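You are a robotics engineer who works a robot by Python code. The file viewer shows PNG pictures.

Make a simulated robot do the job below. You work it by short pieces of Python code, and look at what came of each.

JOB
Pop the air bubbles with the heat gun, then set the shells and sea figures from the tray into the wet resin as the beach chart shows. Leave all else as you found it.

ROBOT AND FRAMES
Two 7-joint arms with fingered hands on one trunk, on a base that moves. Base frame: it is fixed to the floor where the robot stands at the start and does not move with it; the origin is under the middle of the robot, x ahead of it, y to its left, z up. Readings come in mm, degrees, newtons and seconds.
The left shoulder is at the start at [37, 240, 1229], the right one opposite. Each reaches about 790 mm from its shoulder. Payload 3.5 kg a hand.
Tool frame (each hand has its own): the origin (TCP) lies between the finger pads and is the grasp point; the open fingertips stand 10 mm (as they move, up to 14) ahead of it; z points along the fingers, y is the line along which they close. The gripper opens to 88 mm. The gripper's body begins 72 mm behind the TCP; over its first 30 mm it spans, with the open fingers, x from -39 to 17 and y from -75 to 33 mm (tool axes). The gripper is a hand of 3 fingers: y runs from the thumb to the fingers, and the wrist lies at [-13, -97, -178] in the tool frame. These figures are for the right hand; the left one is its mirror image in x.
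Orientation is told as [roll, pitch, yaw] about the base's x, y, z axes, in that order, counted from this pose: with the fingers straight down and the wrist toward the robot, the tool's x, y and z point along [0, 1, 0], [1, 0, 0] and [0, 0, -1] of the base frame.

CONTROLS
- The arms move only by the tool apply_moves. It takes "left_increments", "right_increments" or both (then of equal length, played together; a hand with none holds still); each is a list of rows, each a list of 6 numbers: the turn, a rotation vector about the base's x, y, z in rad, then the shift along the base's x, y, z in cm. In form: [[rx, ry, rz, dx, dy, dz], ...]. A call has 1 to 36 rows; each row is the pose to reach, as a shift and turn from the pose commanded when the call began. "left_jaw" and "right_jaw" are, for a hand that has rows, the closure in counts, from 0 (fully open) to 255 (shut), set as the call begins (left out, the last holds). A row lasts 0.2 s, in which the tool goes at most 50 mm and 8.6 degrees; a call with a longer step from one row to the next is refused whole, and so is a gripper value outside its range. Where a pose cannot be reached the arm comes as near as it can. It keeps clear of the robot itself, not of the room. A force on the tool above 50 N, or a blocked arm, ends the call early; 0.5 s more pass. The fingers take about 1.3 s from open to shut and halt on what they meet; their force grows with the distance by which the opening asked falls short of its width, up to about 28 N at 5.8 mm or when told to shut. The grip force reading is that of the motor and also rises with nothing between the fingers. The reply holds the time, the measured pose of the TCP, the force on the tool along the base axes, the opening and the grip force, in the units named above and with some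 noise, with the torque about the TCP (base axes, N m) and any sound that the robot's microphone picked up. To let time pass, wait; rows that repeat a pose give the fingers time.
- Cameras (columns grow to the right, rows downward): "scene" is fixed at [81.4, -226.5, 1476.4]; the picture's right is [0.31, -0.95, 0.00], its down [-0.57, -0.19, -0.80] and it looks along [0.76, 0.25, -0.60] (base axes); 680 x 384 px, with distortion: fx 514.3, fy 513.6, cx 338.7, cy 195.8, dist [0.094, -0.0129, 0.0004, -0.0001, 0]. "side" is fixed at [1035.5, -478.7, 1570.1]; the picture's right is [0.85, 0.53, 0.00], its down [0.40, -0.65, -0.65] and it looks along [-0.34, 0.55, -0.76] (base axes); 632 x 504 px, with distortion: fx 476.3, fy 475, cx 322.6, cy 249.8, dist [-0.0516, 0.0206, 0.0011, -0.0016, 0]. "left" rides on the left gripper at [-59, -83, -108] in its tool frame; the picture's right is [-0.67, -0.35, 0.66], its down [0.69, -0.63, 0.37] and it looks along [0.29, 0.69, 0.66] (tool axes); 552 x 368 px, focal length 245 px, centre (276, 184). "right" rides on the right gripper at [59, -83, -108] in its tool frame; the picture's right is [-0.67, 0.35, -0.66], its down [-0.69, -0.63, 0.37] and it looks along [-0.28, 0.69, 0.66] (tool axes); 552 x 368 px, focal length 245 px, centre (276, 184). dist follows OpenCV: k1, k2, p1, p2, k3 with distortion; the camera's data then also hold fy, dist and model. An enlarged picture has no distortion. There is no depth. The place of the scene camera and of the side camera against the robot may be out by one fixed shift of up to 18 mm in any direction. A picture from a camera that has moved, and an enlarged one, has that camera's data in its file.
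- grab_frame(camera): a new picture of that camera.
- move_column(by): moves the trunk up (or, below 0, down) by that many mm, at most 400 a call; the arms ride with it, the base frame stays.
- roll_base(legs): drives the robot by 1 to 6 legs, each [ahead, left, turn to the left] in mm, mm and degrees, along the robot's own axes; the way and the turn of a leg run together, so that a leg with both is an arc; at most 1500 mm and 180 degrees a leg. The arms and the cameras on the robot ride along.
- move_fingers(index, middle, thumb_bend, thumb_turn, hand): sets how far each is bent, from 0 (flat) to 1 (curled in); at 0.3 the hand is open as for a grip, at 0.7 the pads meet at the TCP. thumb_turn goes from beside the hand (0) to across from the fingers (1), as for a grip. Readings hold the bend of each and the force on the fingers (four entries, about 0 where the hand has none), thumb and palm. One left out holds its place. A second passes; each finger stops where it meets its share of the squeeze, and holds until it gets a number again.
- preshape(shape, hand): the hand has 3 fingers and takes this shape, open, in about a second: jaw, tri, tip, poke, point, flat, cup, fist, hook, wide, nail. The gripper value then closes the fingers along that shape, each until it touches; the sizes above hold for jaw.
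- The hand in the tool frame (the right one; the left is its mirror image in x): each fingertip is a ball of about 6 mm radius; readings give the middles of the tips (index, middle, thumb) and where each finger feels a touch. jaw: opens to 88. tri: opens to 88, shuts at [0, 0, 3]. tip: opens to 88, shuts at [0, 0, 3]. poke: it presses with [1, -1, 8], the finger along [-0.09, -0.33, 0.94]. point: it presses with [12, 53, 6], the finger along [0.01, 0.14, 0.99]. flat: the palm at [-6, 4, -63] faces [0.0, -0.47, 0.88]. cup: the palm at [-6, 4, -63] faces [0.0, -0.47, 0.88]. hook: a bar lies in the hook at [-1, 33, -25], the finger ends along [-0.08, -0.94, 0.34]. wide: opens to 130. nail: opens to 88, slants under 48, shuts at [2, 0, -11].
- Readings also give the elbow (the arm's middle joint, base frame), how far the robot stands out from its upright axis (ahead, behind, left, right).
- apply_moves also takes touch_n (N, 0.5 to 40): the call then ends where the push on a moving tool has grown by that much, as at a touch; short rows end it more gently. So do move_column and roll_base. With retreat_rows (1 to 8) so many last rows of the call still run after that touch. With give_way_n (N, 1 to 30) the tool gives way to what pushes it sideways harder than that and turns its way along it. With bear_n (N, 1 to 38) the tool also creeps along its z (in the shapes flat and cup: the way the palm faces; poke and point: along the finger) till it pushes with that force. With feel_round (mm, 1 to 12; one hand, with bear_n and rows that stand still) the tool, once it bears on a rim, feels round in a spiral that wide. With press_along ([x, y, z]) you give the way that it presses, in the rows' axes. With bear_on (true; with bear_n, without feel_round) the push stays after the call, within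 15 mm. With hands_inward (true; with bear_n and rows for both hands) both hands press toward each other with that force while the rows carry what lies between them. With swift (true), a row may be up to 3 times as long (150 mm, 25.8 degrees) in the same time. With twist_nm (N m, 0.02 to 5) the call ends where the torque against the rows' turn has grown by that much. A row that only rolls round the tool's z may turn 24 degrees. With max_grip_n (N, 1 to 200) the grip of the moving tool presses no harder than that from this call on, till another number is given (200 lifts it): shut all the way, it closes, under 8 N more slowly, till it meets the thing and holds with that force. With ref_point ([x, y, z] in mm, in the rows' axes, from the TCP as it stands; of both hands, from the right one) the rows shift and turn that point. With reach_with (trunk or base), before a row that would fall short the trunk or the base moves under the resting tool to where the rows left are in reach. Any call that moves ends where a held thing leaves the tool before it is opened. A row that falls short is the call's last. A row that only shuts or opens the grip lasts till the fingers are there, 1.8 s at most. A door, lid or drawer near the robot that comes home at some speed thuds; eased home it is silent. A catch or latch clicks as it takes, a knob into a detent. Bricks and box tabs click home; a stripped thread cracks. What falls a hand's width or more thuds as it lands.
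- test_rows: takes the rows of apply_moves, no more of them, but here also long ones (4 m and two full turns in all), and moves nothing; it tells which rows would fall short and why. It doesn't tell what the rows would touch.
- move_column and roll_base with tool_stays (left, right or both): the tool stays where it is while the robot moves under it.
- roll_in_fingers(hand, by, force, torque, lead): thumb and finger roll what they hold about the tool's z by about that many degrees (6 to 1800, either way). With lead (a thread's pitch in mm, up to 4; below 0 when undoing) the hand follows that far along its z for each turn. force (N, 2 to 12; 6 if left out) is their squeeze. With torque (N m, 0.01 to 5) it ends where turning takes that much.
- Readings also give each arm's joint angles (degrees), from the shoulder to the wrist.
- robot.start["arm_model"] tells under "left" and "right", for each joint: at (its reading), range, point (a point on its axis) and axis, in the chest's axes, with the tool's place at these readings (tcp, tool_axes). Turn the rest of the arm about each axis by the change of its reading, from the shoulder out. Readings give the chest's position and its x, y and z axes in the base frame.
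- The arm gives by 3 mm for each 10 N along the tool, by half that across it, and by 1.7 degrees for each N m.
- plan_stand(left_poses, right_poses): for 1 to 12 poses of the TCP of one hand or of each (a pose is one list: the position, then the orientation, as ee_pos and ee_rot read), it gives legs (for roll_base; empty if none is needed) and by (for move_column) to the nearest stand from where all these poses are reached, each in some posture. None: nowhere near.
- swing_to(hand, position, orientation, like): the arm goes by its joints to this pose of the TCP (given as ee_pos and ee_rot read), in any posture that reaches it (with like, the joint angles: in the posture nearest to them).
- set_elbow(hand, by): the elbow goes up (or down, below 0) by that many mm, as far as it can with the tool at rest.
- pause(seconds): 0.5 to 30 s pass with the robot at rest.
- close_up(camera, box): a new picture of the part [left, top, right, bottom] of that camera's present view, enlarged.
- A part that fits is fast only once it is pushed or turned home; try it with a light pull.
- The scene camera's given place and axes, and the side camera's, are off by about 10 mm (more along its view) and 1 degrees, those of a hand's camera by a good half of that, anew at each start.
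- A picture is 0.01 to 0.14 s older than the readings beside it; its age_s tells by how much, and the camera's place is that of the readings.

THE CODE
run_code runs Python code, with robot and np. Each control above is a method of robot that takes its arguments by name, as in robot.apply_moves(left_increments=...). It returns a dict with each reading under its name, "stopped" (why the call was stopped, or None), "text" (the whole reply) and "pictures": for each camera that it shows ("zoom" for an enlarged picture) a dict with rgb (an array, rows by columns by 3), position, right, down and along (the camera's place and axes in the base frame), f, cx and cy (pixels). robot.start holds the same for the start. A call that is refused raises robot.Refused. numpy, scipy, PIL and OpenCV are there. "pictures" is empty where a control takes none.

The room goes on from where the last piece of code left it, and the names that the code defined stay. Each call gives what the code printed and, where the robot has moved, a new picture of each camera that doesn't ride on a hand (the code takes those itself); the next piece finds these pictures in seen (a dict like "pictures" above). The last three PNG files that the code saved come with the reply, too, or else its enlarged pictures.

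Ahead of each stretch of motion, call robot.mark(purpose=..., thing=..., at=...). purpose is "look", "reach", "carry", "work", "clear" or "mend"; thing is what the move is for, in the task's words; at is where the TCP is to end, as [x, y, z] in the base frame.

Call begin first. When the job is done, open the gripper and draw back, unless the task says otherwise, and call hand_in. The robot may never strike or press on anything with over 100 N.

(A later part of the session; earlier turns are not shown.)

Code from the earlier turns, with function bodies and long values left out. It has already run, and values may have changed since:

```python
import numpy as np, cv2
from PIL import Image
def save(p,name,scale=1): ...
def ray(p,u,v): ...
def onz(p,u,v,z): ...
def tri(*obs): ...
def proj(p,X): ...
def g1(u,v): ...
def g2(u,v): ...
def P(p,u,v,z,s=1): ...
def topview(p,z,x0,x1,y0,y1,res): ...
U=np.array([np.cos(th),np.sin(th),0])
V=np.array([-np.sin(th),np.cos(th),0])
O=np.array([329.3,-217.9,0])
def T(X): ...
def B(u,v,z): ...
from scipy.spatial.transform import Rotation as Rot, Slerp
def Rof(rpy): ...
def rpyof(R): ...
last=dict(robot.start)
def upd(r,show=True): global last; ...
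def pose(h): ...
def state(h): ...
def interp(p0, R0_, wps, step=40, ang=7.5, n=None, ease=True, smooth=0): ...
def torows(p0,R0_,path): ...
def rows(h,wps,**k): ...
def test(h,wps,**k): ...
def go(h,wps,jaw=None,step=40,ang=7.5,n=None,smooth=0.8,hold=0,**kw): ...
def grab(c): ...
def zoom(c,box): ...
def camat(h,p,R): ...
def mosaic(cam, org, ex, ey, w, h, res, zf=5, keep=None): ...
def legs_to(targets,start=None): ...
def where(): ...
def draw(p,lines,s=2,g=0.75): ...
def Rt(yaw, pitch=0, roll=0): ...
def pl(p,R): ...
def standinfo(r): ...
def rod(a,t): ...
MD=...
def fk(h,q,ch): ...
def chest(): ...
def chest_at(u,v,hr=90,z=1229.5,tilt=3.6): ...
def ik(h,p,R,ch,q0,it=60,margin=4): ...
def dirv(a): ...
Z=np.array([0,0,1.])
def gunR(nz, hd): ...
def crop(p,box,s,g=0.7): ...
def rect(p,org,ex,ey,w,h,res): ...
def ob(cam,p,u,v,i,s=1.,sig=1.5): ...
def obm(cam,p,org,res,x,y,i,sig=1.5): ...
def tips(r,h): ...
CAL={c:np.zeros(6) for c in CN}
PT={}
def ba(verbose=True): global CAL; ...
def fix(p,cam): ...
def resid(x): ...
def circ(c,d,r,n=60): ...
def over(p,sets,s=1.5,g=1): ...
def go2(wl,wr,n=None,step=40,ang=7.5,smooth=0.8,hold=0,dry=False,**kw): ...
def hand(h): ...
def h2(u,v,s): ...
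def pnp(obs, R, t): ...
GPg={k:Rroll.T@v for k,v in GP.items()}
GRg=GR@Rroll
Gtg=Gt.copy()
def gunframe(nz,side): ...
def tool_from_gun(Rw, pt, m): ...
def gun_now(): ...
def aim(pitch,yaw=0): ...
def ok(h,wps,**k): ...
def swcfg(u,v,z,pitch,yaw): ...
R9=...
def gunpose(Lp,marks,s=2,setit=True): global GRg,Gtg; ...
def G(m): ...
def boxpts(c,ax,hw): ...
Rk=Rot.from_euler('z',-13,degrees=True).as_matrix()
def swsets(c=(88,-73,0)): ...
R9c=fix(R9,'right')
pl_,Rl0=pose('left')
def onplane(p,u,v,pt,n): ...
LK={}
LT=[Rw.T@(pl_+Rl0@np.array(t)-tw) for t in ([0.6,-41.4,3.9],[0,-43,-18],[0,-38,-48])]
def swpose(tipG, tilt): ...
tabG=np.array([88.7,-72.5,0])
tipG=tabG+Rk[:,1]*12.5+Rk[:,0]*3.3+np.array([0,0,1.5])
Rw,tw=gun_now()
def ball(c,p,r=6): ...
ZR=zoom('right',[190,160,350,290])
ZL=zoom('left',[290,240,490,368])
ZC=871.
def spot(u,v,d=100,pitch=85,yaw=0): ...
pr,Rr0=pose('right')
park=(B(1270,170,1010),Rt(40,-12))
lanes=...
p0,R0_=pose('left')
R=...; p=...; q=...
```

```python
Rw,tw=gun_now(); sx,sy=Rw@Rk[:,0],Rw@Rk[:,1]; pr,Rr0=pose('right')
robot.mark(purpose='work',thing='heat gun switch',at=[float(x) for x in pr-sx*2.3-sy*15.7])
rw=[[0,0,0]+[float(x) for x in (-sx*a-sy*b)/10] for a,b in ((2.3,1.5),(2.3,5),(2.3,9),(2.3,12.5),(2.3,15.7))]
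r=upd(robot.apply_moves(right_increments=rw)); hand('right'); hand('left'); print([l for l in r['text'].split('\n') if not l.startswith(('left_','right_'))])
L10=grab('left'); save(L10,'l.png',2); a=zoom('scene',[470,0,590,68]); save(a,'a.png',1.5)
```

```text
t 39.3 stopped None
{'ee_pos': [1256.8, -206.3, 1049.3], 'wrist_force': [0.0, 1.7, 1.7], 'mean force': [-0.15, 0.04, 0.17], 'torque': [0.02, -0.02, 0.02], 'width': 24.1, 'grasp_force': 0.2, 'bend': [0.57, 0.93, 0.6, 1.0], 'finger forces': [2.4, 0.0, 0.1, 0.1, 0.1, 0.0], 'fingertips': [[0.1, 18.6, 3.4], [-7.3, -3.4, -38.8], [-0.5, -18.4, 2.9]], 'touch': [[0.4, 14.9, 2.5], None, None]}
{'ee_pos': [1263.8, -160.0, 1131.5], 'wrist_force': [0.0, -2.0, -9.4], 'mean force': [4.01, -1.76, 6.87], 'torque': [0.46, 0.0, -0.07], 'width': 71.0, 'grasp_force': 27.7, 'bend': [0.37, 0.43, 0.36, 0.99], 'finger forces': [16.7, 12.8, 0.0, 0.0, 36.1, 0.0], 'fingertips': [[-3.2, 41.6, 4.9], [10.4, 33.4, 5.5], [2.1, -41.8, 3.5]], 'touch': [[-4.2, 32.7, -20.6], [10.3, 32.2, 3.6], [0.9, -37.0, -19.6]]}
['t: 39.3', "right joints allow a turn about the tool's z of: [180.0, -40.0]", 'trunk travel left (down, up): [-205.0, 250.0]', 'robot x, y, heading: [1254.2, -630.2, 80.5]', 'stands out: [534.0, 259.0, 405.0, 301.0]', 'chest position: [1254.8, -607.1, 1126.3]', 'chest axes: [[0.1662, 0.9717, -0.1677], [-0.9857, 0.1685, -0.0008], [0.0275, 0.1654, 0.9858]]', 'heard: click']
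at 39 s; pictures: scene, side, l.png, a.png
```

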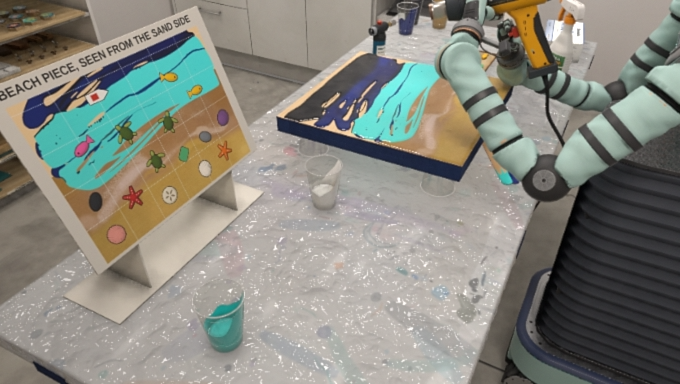

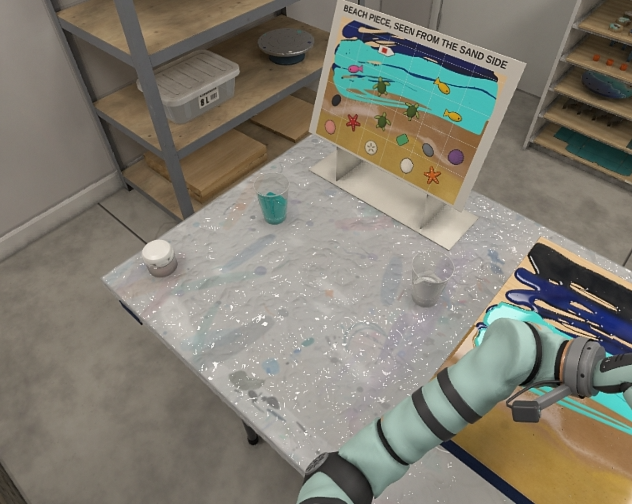

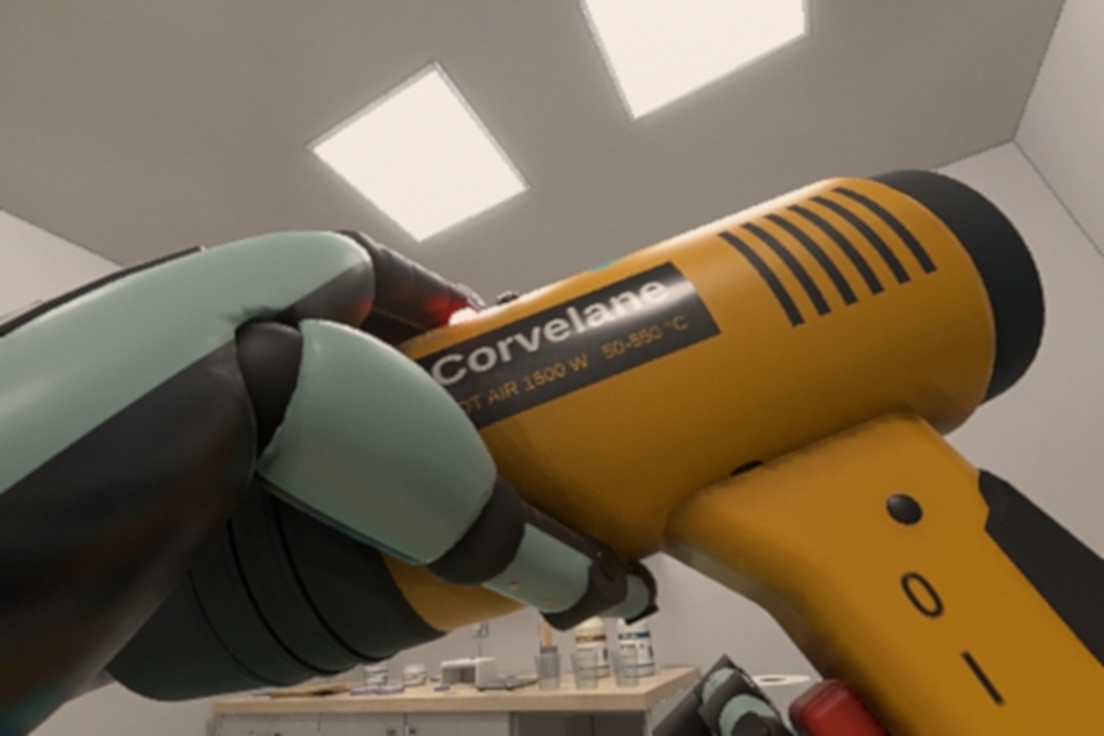

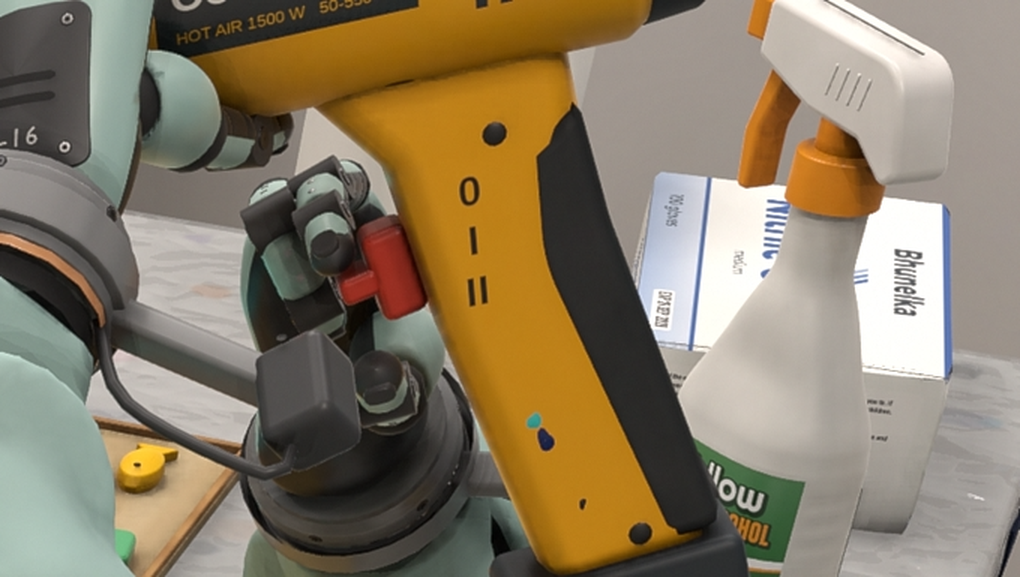

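```python
def play(pl=None,pr_=None,test=True,**kw):
    a={}
    if pl is not None: a['left_increments']=torows(*pose('left'),pl)
    if pr_ is not None: a['right_increments']=torows(*pose('right'),pr_)
    if len(a)==2:
        n=max(len(v) for v in a.values())
        for k in a: a[k]+= [a[k][-1]]*(n-len(a[k]))
    if test:
        t=robot.test_rows(**a)['text']
        if not t.startswith('every row'): print('NOT RUN',t[:400]); return None
    r=upd(robot.apply_moves(**a,**kw))
    for k in a: state(k.split('_')[0])
    print([l for l in r['text'].split('\n') if l.startswith(('heard','chest pos')) or 'reach' in l]); return r
pr,Rr0=pose('right'); p0,R0_=pose('left')
PR=[(pr+sy*2.5+sx*1.5-Rr0[:,2]*4,Rr0)]+interp(pr+sy*2.5+sx*1.5-Rr0[:,2]*4,Rr0,[(pr+sy*2.5+sx*2-Rr0[:,2]*60,Rr0),park],step=35,smooth=0.6)
st=spot(605,198,yaw=20)
PL=[(p0,R0_)]*3+interp(p0,R0_,[st],step=30,ang=6)
print(len(PR),len(PL))
robot.mark(purpose='carry',thing='heat gun (to the first lane over the resin)',at=[float(x) for x in st[0]])
r=play(PL,PR)
if r:
    L11=grab('left'); R11=grab('right'); save(L11,'l.png',2); save(R11,'r.png',2); hand('left')
```

```text
17 16
t 44.3 stopped None
left {'ee_pos': [971.5, -147.8, 1113.8], 'ee_rot': [-119.1, -2.6, 89.6], 'wrist_force': [0.8, 0.2, -8.3], 'torque': [0.73, 0.18, 0.08], 'width': 71.7, 'grasp_force': 27.8, 'joint angles': [4.4, 34.6, 32.7, 113.6, 146.7, -53.5, 52.4], 'elbow': [845.3, -492.6, 879.2]}
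right {'ee_pos': [1610.0, -268.8, 1009.5], 'ee_rot': [0.2, -12.0, 120.5], 'wrist_force': [0.3, -0.1, 0.4], 'torque': [0.0, -0.02, 0.02], 'width': 23.2, 'grasp_force': 0.0, 'joint angles': [0.4, 87.4, 20.0, 129.1, 112.2, -59.5, 14.4], 'elbow': [1800.4, -639.3, 1113.7]}
['chest position: [1254.7, -609.6, 1125.9]']
{'ee_pos': [971.5, -147.8, 1113.8], 'wrist_force': [0.8, 0.2, -8.3], 'mean force': [4.01, -1.76, 6.87], 'torque': [0.73, 0.18, 0.08], 'width': 71.7, 'grasp_force': 27.8, 'bend': [0.38, 0.42, 0.36, 0.99], 'finger forces': [17.6, 15.7, 0.0, 0.0, 33.5, 0.3], 'fingertips': [[-5.1, 40.2, 4.0], [11.2, 36.0, 4.5], [1.3, -38.8, 3.1]], 'touch': [[-6.0, 36.5, -18.9], [9.3, 34.3, 4.7], [-0.2, -35.4, -17.8]]}
at 45 s; pictures: scene, side, l.png, r.png
```

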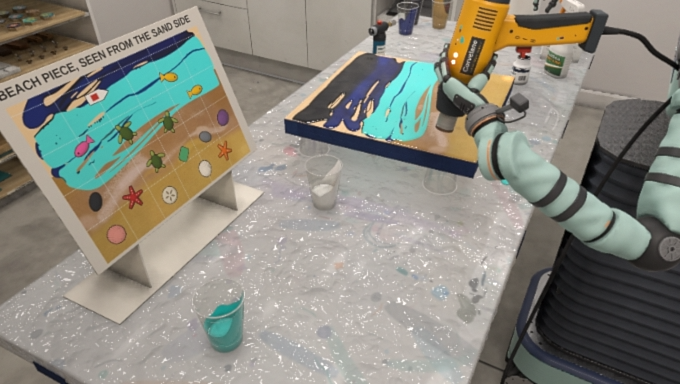

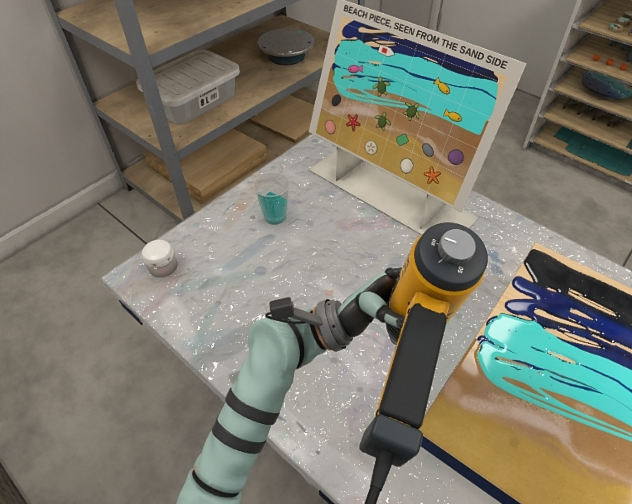

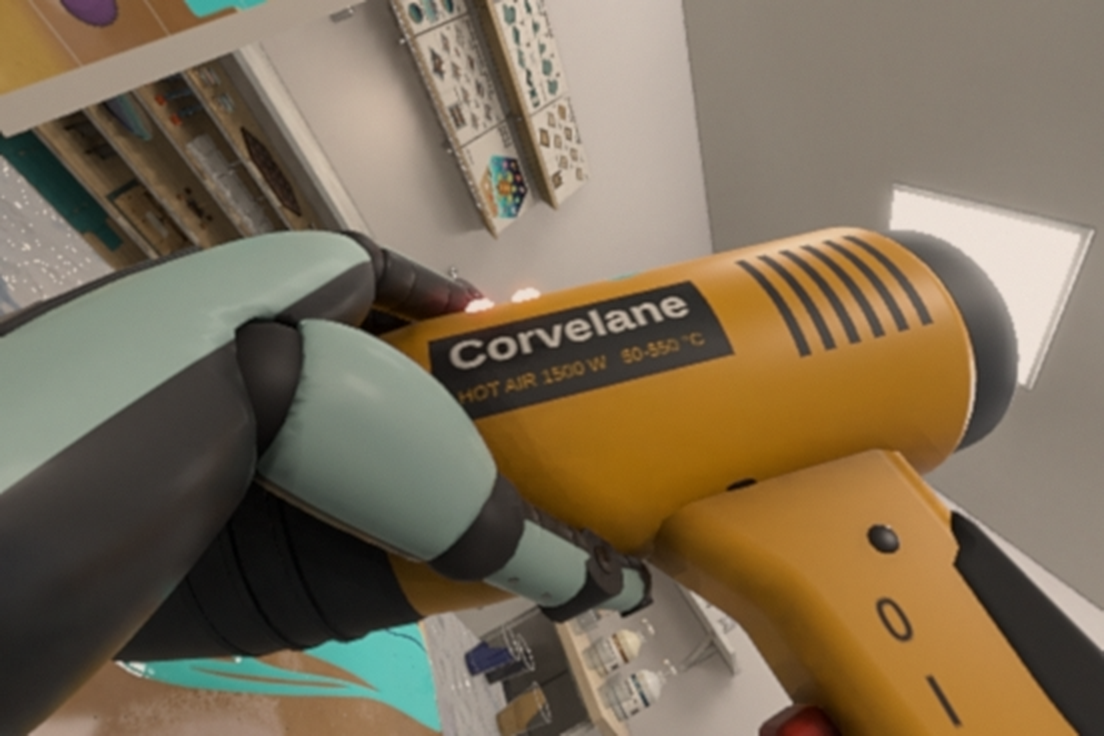

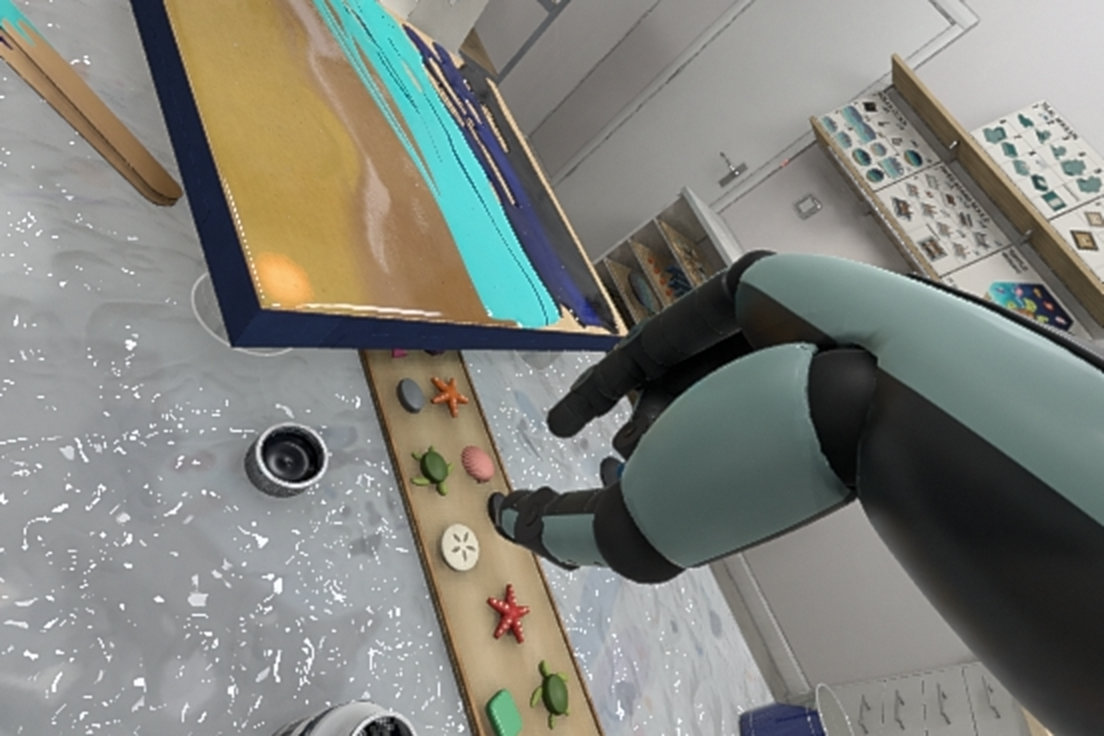

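```python
_grab0=grab; _zoom0=zoom
def grab(c): return fix(_grab0(c),c)
def zoom(c,box): return fix(_zoom0(c,box),c)
OC=B(600,660,ZC)
cs_=mosaic('scene',OC,U,-V,560,560,0.55,zf=4); cd_=mosaic('side',OC,U,-V,560,560,0.55,zf=4); cr_=mosaic('right',OC,U,-V,560,560,0.55,zf=3)
for im,n in ((cs_,'a.png'),(cd_,'b.png'),(cr_,'c.png')):
    im=im.copy()
    for k in ('cNL','cFL','cFR','cNR'):
        t=T(PT[k]); cv2.circle(im,(int((t[0]-600)/.55),int((660-t[1])/.55)),4,(255,0,0),1)
    Image.fromarray(im).save(n)
CALsave=dict(CAL)
def gunpose(Lc,marks,s=2,setit=True):
    global GRg,Gtg
    p,R=pose('left'); Rw,tw=gun_now()
    Rw,tw,e=pnp([(Lc,*h2(*uv,s),GPg[k]) for k,uv in marks],Rw,tw)
    a,b=R.T@Rw,R.T@(tw-p); print('err',round(e,2),'gun in tool',np.degrees(Rot.from_matrix(a).as_rotvec()),b,'axis116',a@[116,0,0]+b)
    if setit: GRg,Gtg=a,b
    return Rw,tw
Rw,tw=gunpose(fix(L11,'left'),[('scr',(884,538)),('O',(895,619)),('I',(944,700)),('lab1',(692,281)),('lab2',(735,353)),('v1a',(806,355)),('v1b',(741,262)),('v6a',(926,324)),('v6b',(854,237))])
print('nozzle',T(Rw@[247,0,0]+tw),Rw[:,0]@U,Rw[:,0]@V,Rw[2,0],'side',Rw[2,2])
```

```text
err 0.75 gun in tool [-8.9 38.4  9.5] [-82.5 -10.8  60. ] axis116 [  6.9   1.  -12.9]
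nozzle [587.1 194.2 974. ] -0.19562993889533828 0.11527471946767584 -0.9738791845292997 side -0.142802404755944
at 45 s; pictures: a.png, b.png, c.png
```

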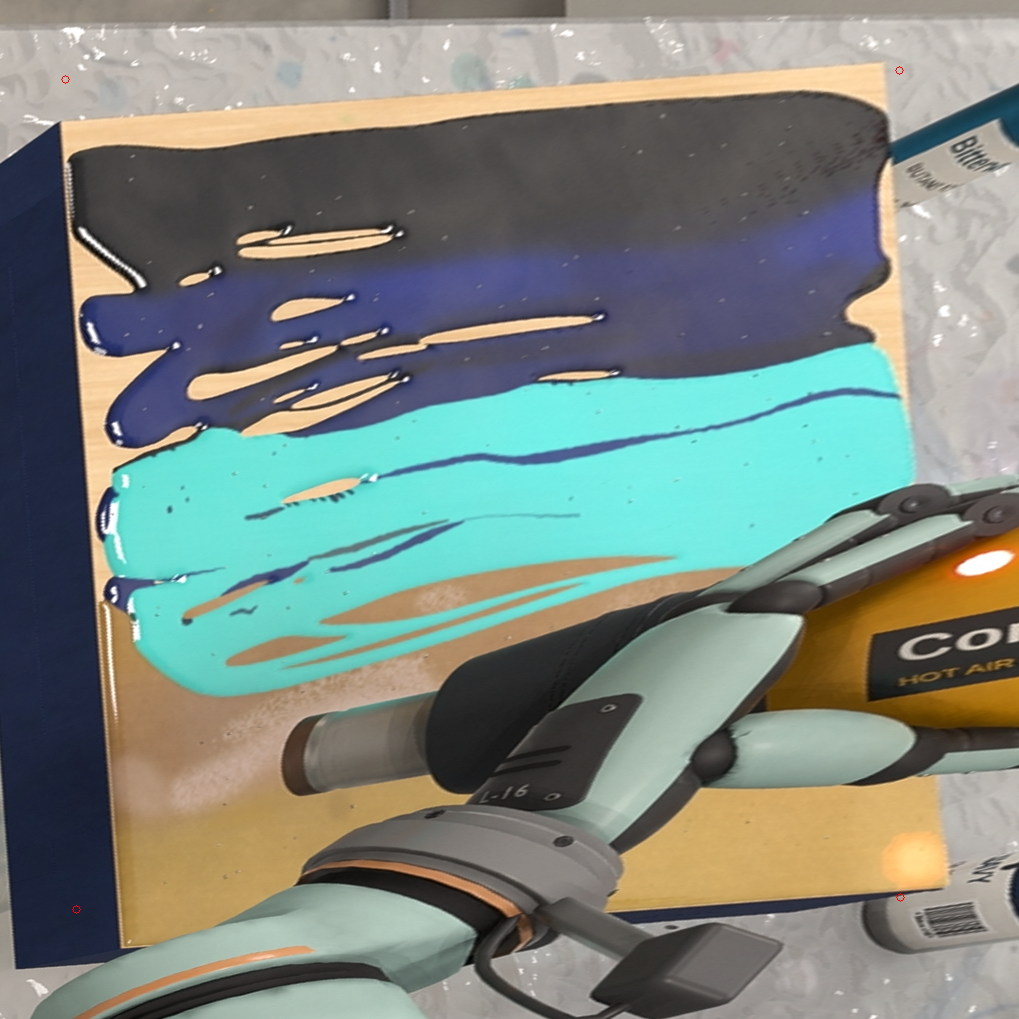

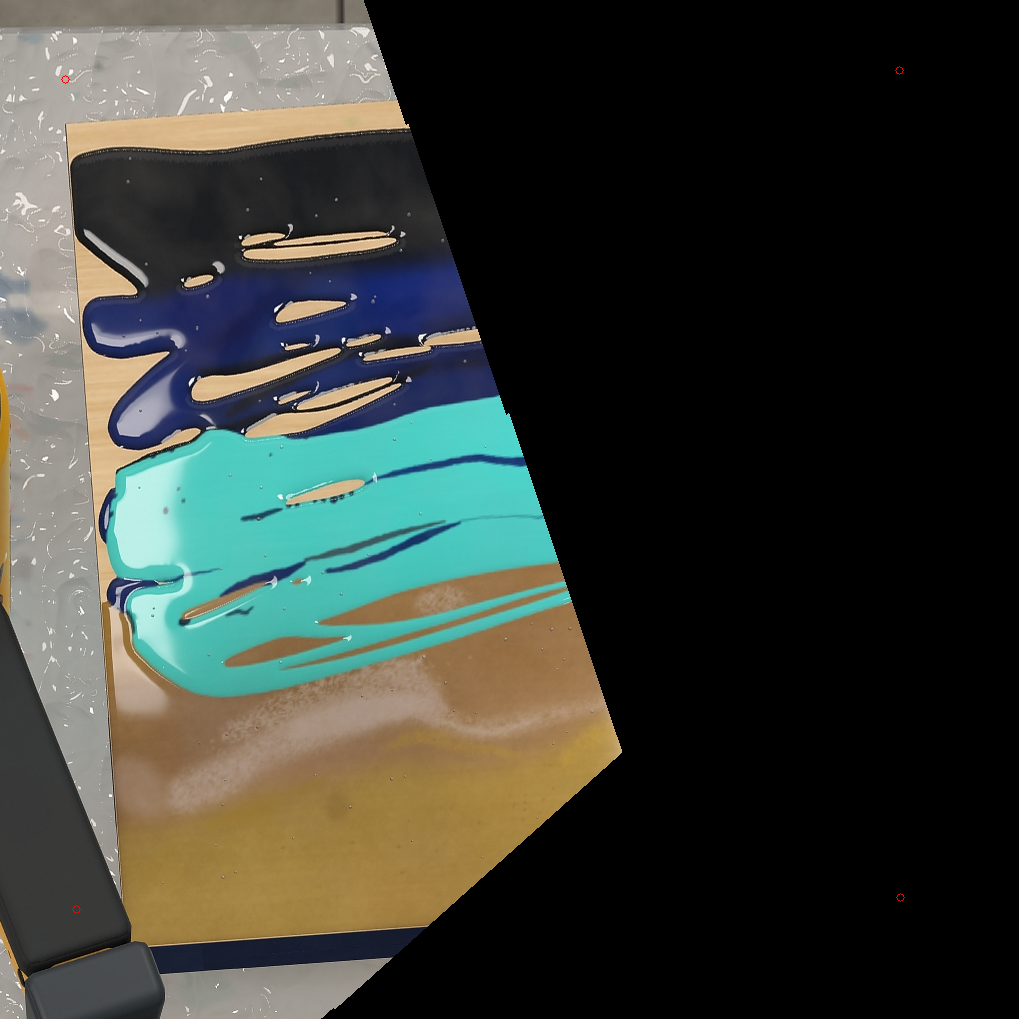

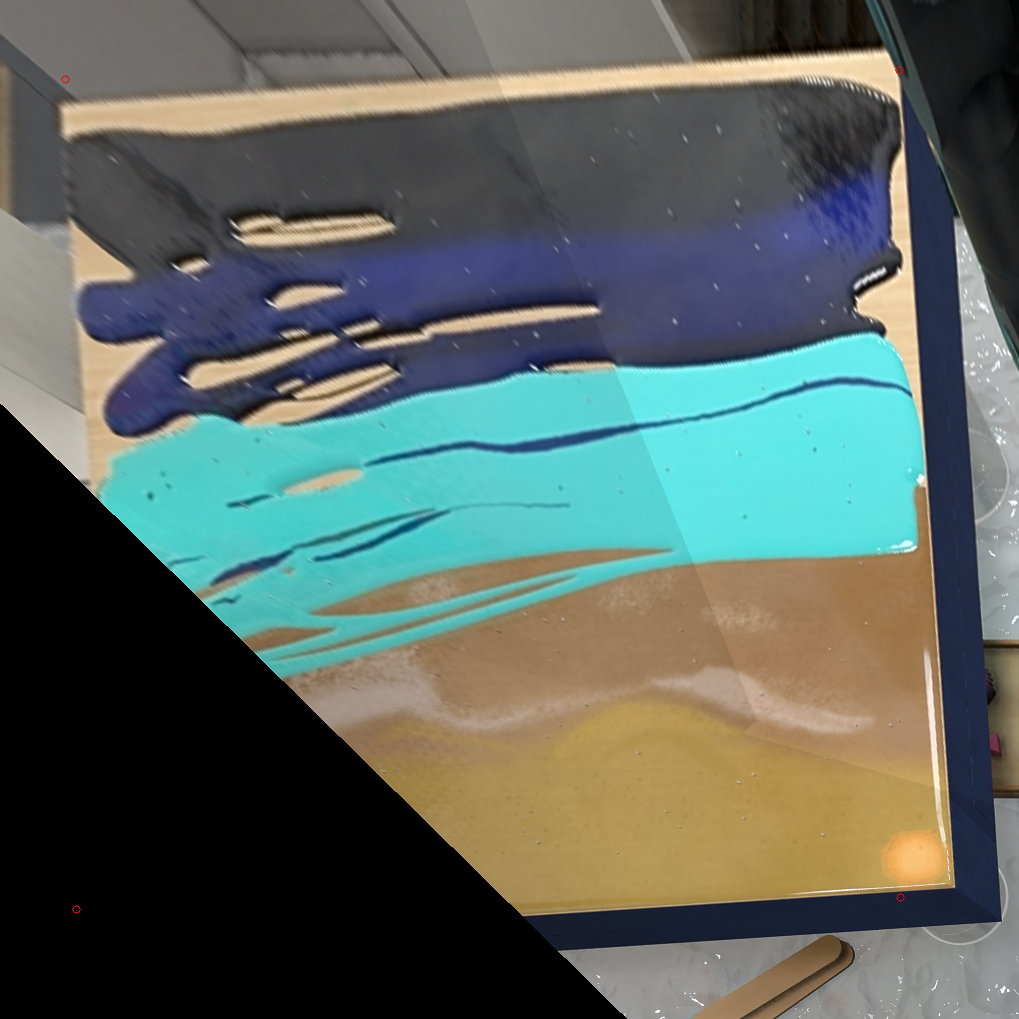

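```python
for p,R in [(pr,Rr0)]+PR[:8]:
    print(T(p+R@np.array([-13,-97,-178])),T(p+R@np.array([-13,-55,-125])))
Rc_=grab('right'); q=proj(Rc_,B(1100,190,ZC))[0]; a=zoom('right',[q[0]-45,q[1]-30,q[0]+45,q[1]+30]); save(a,'a.png',2)
Sc=grab('scene'); q=proj(Sc,B(1100,190,ZC))[0]; a=zoom('scene',[q[0]-56,q[1]-32,q[0]+56,q[1]+32]); save(a,'b.png',1.6)
a=zoom('scene',[270,100,500,230]); save(a,'c.png',1.8)
```

```text
[1068.   169.   919.4] [1021.3  179.6  967.1]
[1071.1  172.4  919.9] [1024.4  183.   967.6]
[1089.1  176.9  915.2] [1042.3  187.5  963. ]
[1120.3  183.8  907.7] [1073.6  194.4  955.5]
[1158.8  178.4  923.4] [1107.3  190.8  965.4]
[1193.4  170.   943.3] [1137.6  184.6  978.6]
[1224.8  161.3  964.4] [1165.8  178.2  992.7]
[1253.1  152.3  986.5] [1191.7  171.6 1007.3]
[1278.   143.1 1009.1] [1215.4  164.9 1022.1]
at 45 s; pictures: a.png, b.png, c.png
```

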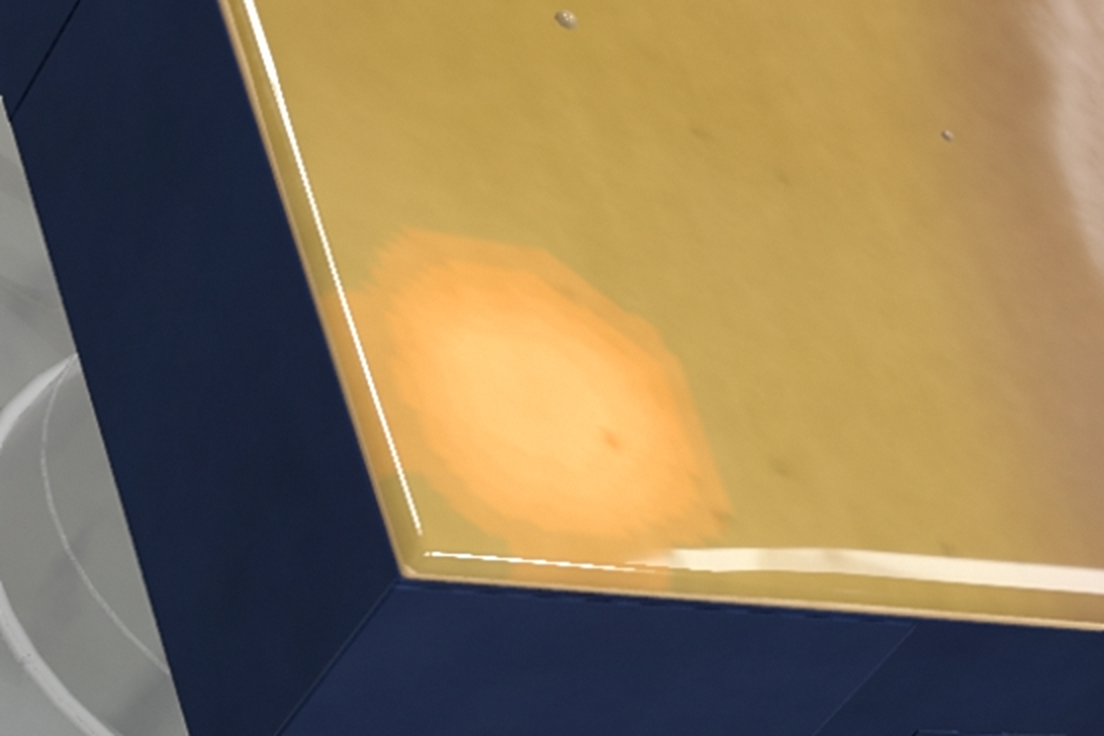

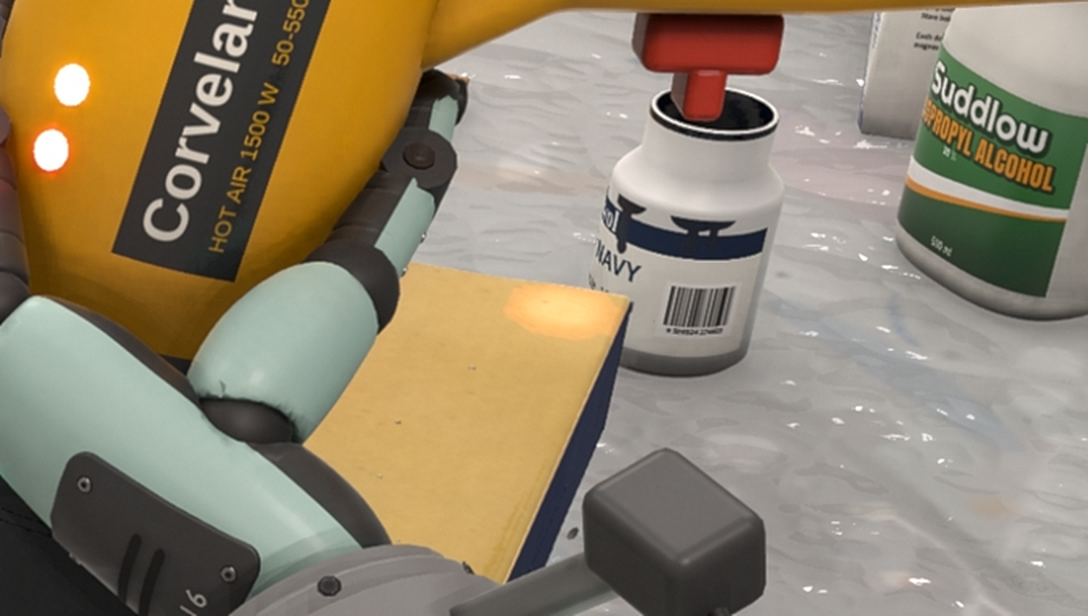

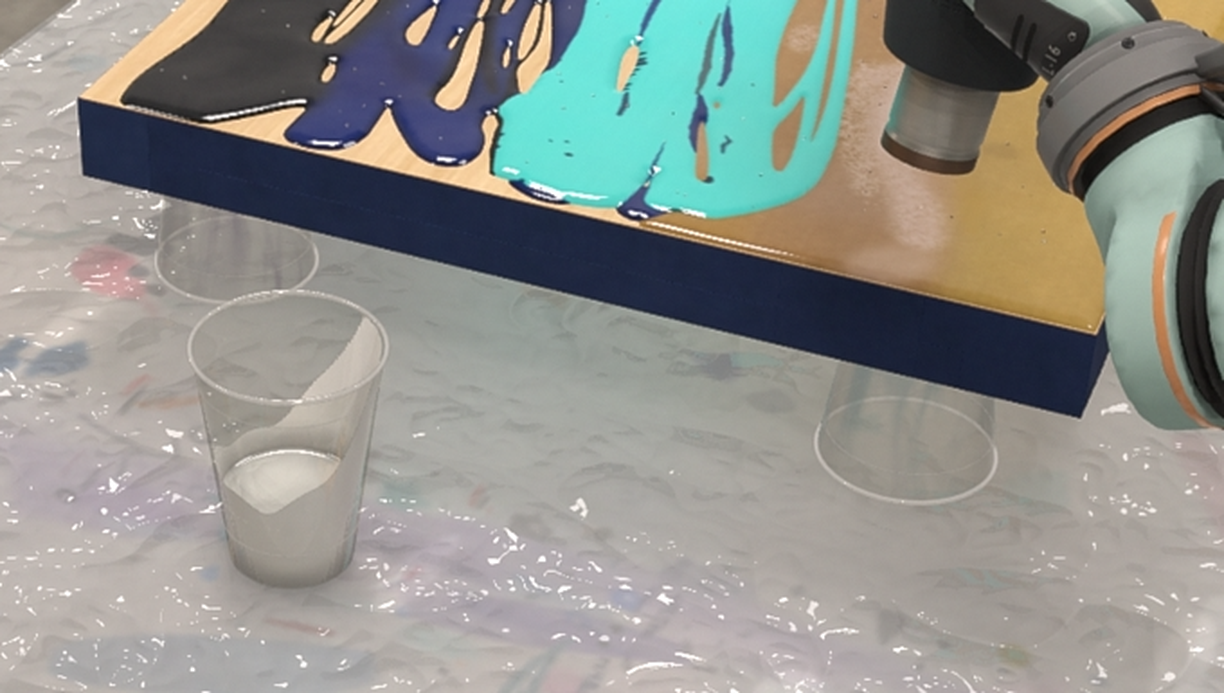

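```python
CO=B(666,139,ZC); CU=dirv(4.0); CV=dirv(94.0)
def C(a,b,h=0): return CO+a*CU+b*CV+h*Z
def Cinv(X): X=np.array(X)-CO; return np.array([X@CU,X@CV,X[2]])
def dist_canvas(P):
    P=np.atleast_2d(P)-CO; a=P@CU; b=P@CV; h=P[:,2]
    return np.sqrt(np.maximum(np.maximum(-a,a-456),0)**2+np.maximum(np.maximum(-b,b-456),0)**2+np.maximum(np.maximum(h,-41-h),0)**2)
THINGS=[('navy',1340,190,32,852),('spray',1470,88,55,1040),('torch',1210,600,50,930),('cup',530,435,45,855),('roll',1770,320,65,1050),('gloves',1680,100,95,850)]
def dist_room(P):
    P=np.atleast_2d(P); t=np.stack([(P-O)@U,(P-O)@V,P[:,2]],1)
    d={'canvas':dist_canvas(P),'table':np.sqrt(np.maximum(10-t[:,1],0)**2+np.maximum(t[:,2]-760,0)**2)}
    for n,u,v,r,z in THINGS: d[n]=np.sqrt(np.maximum(np.hypot(t[:,0]-u,t[:,1]-v)-r,0)**2+np.maximum(t[:,2]-z,0)**2)
    return d
def clear(h,path,ch=None,show=True):
    ch=ch or chest(); sg=1 if h=='left' else -1; S=ch[0]+ch[1]@MD[h]['P'][1]; out={}
    def add(part,P,r,i):
        for n,d in dist_room(P).items():
            m=float(d.min()-r)
            if part not in out or m<out[part][0]: out[part]=(round(m),n,i)
    for i,(p,R) in enumerate(path):
        W=p+R@np.array([13*sg,-97,-178]); add('wrist',W,52,i); add('flange',p+R@np.array([13*sg,-60,-118]),42,i); add('cam',p+R@np.array([-59*sg,-86,-112]),20,i)
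        add('knuckles',[p+R@np.array([0,28,-66]),p+R@np.array([0,-30,-62])],18,i)
        d=W-S; L=np.linalg.norm(d); e=d/L; a=(302.5**2-287.4**2+L*L)/(2*L); rr=np.sqrt(max(302.5**2-a*a,0)); dn=-Z+e*e[2]; dn/=np.linalg.norm(dn); sd=np.cross(e,dn)
        for sw in (-0.7,-0.35,0,0.35,0.7):
            E=S+e*a+rr*(dn*np.cos(sw)+sd*np.sin(sw)); add('forearm(low elbow)',np.linspace(E,W,10),46,i); add('elbow(low)',E,58,i)
    if show: print(h,out)
    return out
def cspot(a,b,d=100,pitch=85,yaw=0):
    return tool_from_gun(aim(pitch,yaw),C(a,b),[247+d,0,0])
print('wrist in gun frame',GRg.T@(np.array([13,-97,-178])-Gtg))
def lane(a0,a1,b,speed,d=100,pitch=85,y0=20,y1=10):
    n=int(round(abs(a1-a0)/(speed*0.2))); return [cspot(a,b,d,pitch,y0+(y1-y0)*a/455) for a in np.linspace(a0,a1,n+1)[1:]]
p0,R0_=pose('left'); st=cspot(-40,45,yaw=22)
P1=interp(p0,R0_,[st],step=18,ang=4)+lane(-40,490,45,85,y0=22,y1=12); print(len(P1))
clear('left',P1); print(robot.test_rows(left_increments=torows(p0,R0_,P1[:36]))['text'][:300])
for b in (100,155,210,265,320): clear('left',lane(-40,490,b,200))
```

```text
wrist in gun frame [ 214.5  -81.9 -143.1]
35
left {'wrist': (89, 'canvas', 34), 'flange': (122, 'canvas', 33), 'cam': (208, 'canvas', 34), 'knuckles': (184, 'canvas', 8), 'forearm(low elbow)': (61, 'table', 30), 'elbow(low)': (49, 'table', 30)}
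every row is in reach
left fingertips at the last pose, as now bent (base frame): [[1515.0, -183.0, 1120.0], [1525.0, -189.0, 1108.0], [1504.0, -261.0, 1116.0]]
left {'wrist': (73, 'canvas', 12), 'flange': (119, 'canvas', 2), 'cam': (202, 'canvas', 3), 'knuckles': (184, 'canvas', 1), 'forearm(low elbow)': (54, 'canvas', 11), 'elbow(low)': (49, 'table', 9)}
left {'wrist': (73, 'canvas', 12), 'flange': (119, 'canvas', 2), 'cam': (202, 'canvas', 3), 'knuckles': (184, 'canvas', 1), 'forearm(low elbow)': (37, 'canvas', 9), 'elbow(low)': (49, 'table', 1)}
left {'wrist': (73, 'canvas', 12), 'flange': (119, 'canvas', 2), 'cam': (202, 'canvas', 3), 'knuckles': (184, 'canvas', 1), 'forearm(low elbow)': (25, 'canvas', 5), 'elbow(low)': (50, 'canvas', 10)}
left {'wrist': (73, 'canvas', 12), 'flange': (119, 'canvas', 2), 'cam': (202, 'canvas', 3), 'knuckles': (184, 'canvas', 1), 'forearm(low elbow)': (21, 'canvas', 4), 'elbow(low)': (51, 'canvas', 0)}
left {'wrist': (73, 'canvas', 12), 'flange': (119, 'canvas', 2), 'cam': (202, 'canvas', 3), 'knuckles': (160, 'torch', 12), 'forearm(low elbow)': (38, 'canvas', 4), 'elbow(low)': (50, 'canvas', 4)}
at 45 s; pictures: scene, side
```

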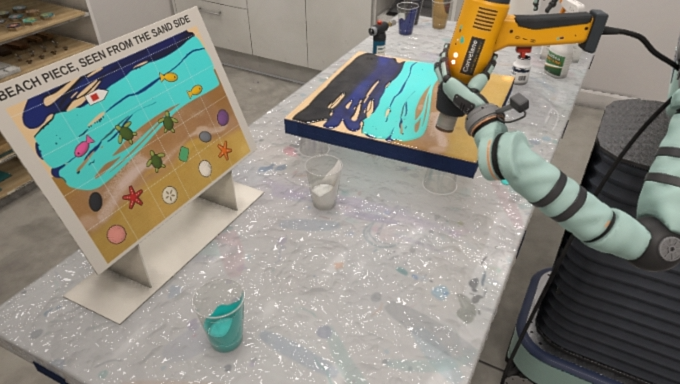

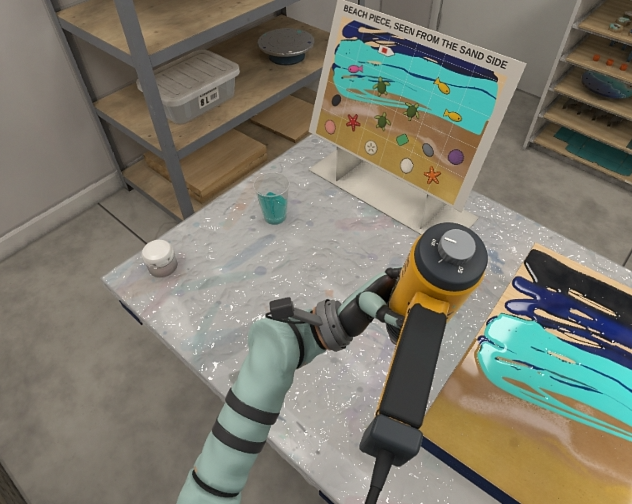

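```python
def cmos(cam,zf=4,res=0.45,a0=-10,b1=465,w=475,h=475): return mosaic(cam,C(a0,b1),CU,-CV,w,h,res,zf=zf)
P1=interp(p0,R0_,[st],step=18,ang=4)+lane(-40,485,45,85,y0=22,y1=12)
robot.mark(purpose='work',thing='air bubbles (heat gun over the resin)',at=[float(x) for x in P1[-1][0]])
r=play(P1); hand('left')
L12=grab('left'); save(L12,'l.png',2)
m1=cmos('side',5,0.3,-10,160,330,170); m2=cmos('scene',5,0.4,-10,160,475,170); m3=cmos('right',4,0.4,-10,160,475,170)
Image.fromarray(m1).save('a.png'); Image.fromarray(np.vstack([m2,m3])).save('b.png')
```

```text
t 53.0 stopped None
left {'ee_pos': [1501.3, -221.4, 1113.9], 'ee_rot': [-128.6, 1.1, 80.2], 'wrist_force': [-0.5, -0.1, -8.7], 'torque': [0.62, -0.12, -0.11], 'width': 71.7, 'grasp_force': 27.7, 'joint angles': [49.0, 6.1, -52.3, 103.0, 104.7, 33.6, 17.9], 'elbow': [1087.3, -328.5, 898.4]}
['chest position: [1257.1, -609.9, 1126.2]']
{'ee_pos': [1501.3, -221.4, 1113.9], 'wrist_force': [-0.5, -0.1, -8.7], 'mean force': [4.01, -1.76, 6.87], 'torque': [0.62, -0.12, -0.11], 'width': 71.7, 'grasp_force': 27.7, 'bend': [0.36, 0.42, 0.36, 0.99], 'finger forces': [18.3, 13.9, 0.0, 0.0, 35.6, 0.0], 'fingertips': [[-4.6, 42.3, 4.1], [9.4, 35.8, 5.6], [1.8, -40.6, 2.8]], 'touch': [[-4.5, 35.4, -23.2], [9.1, 33.2, 4.2], [-0.5, -36.1, -16.2]]}
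at 53 s; pictures: scene, side, l.png, a.png, b.png
```

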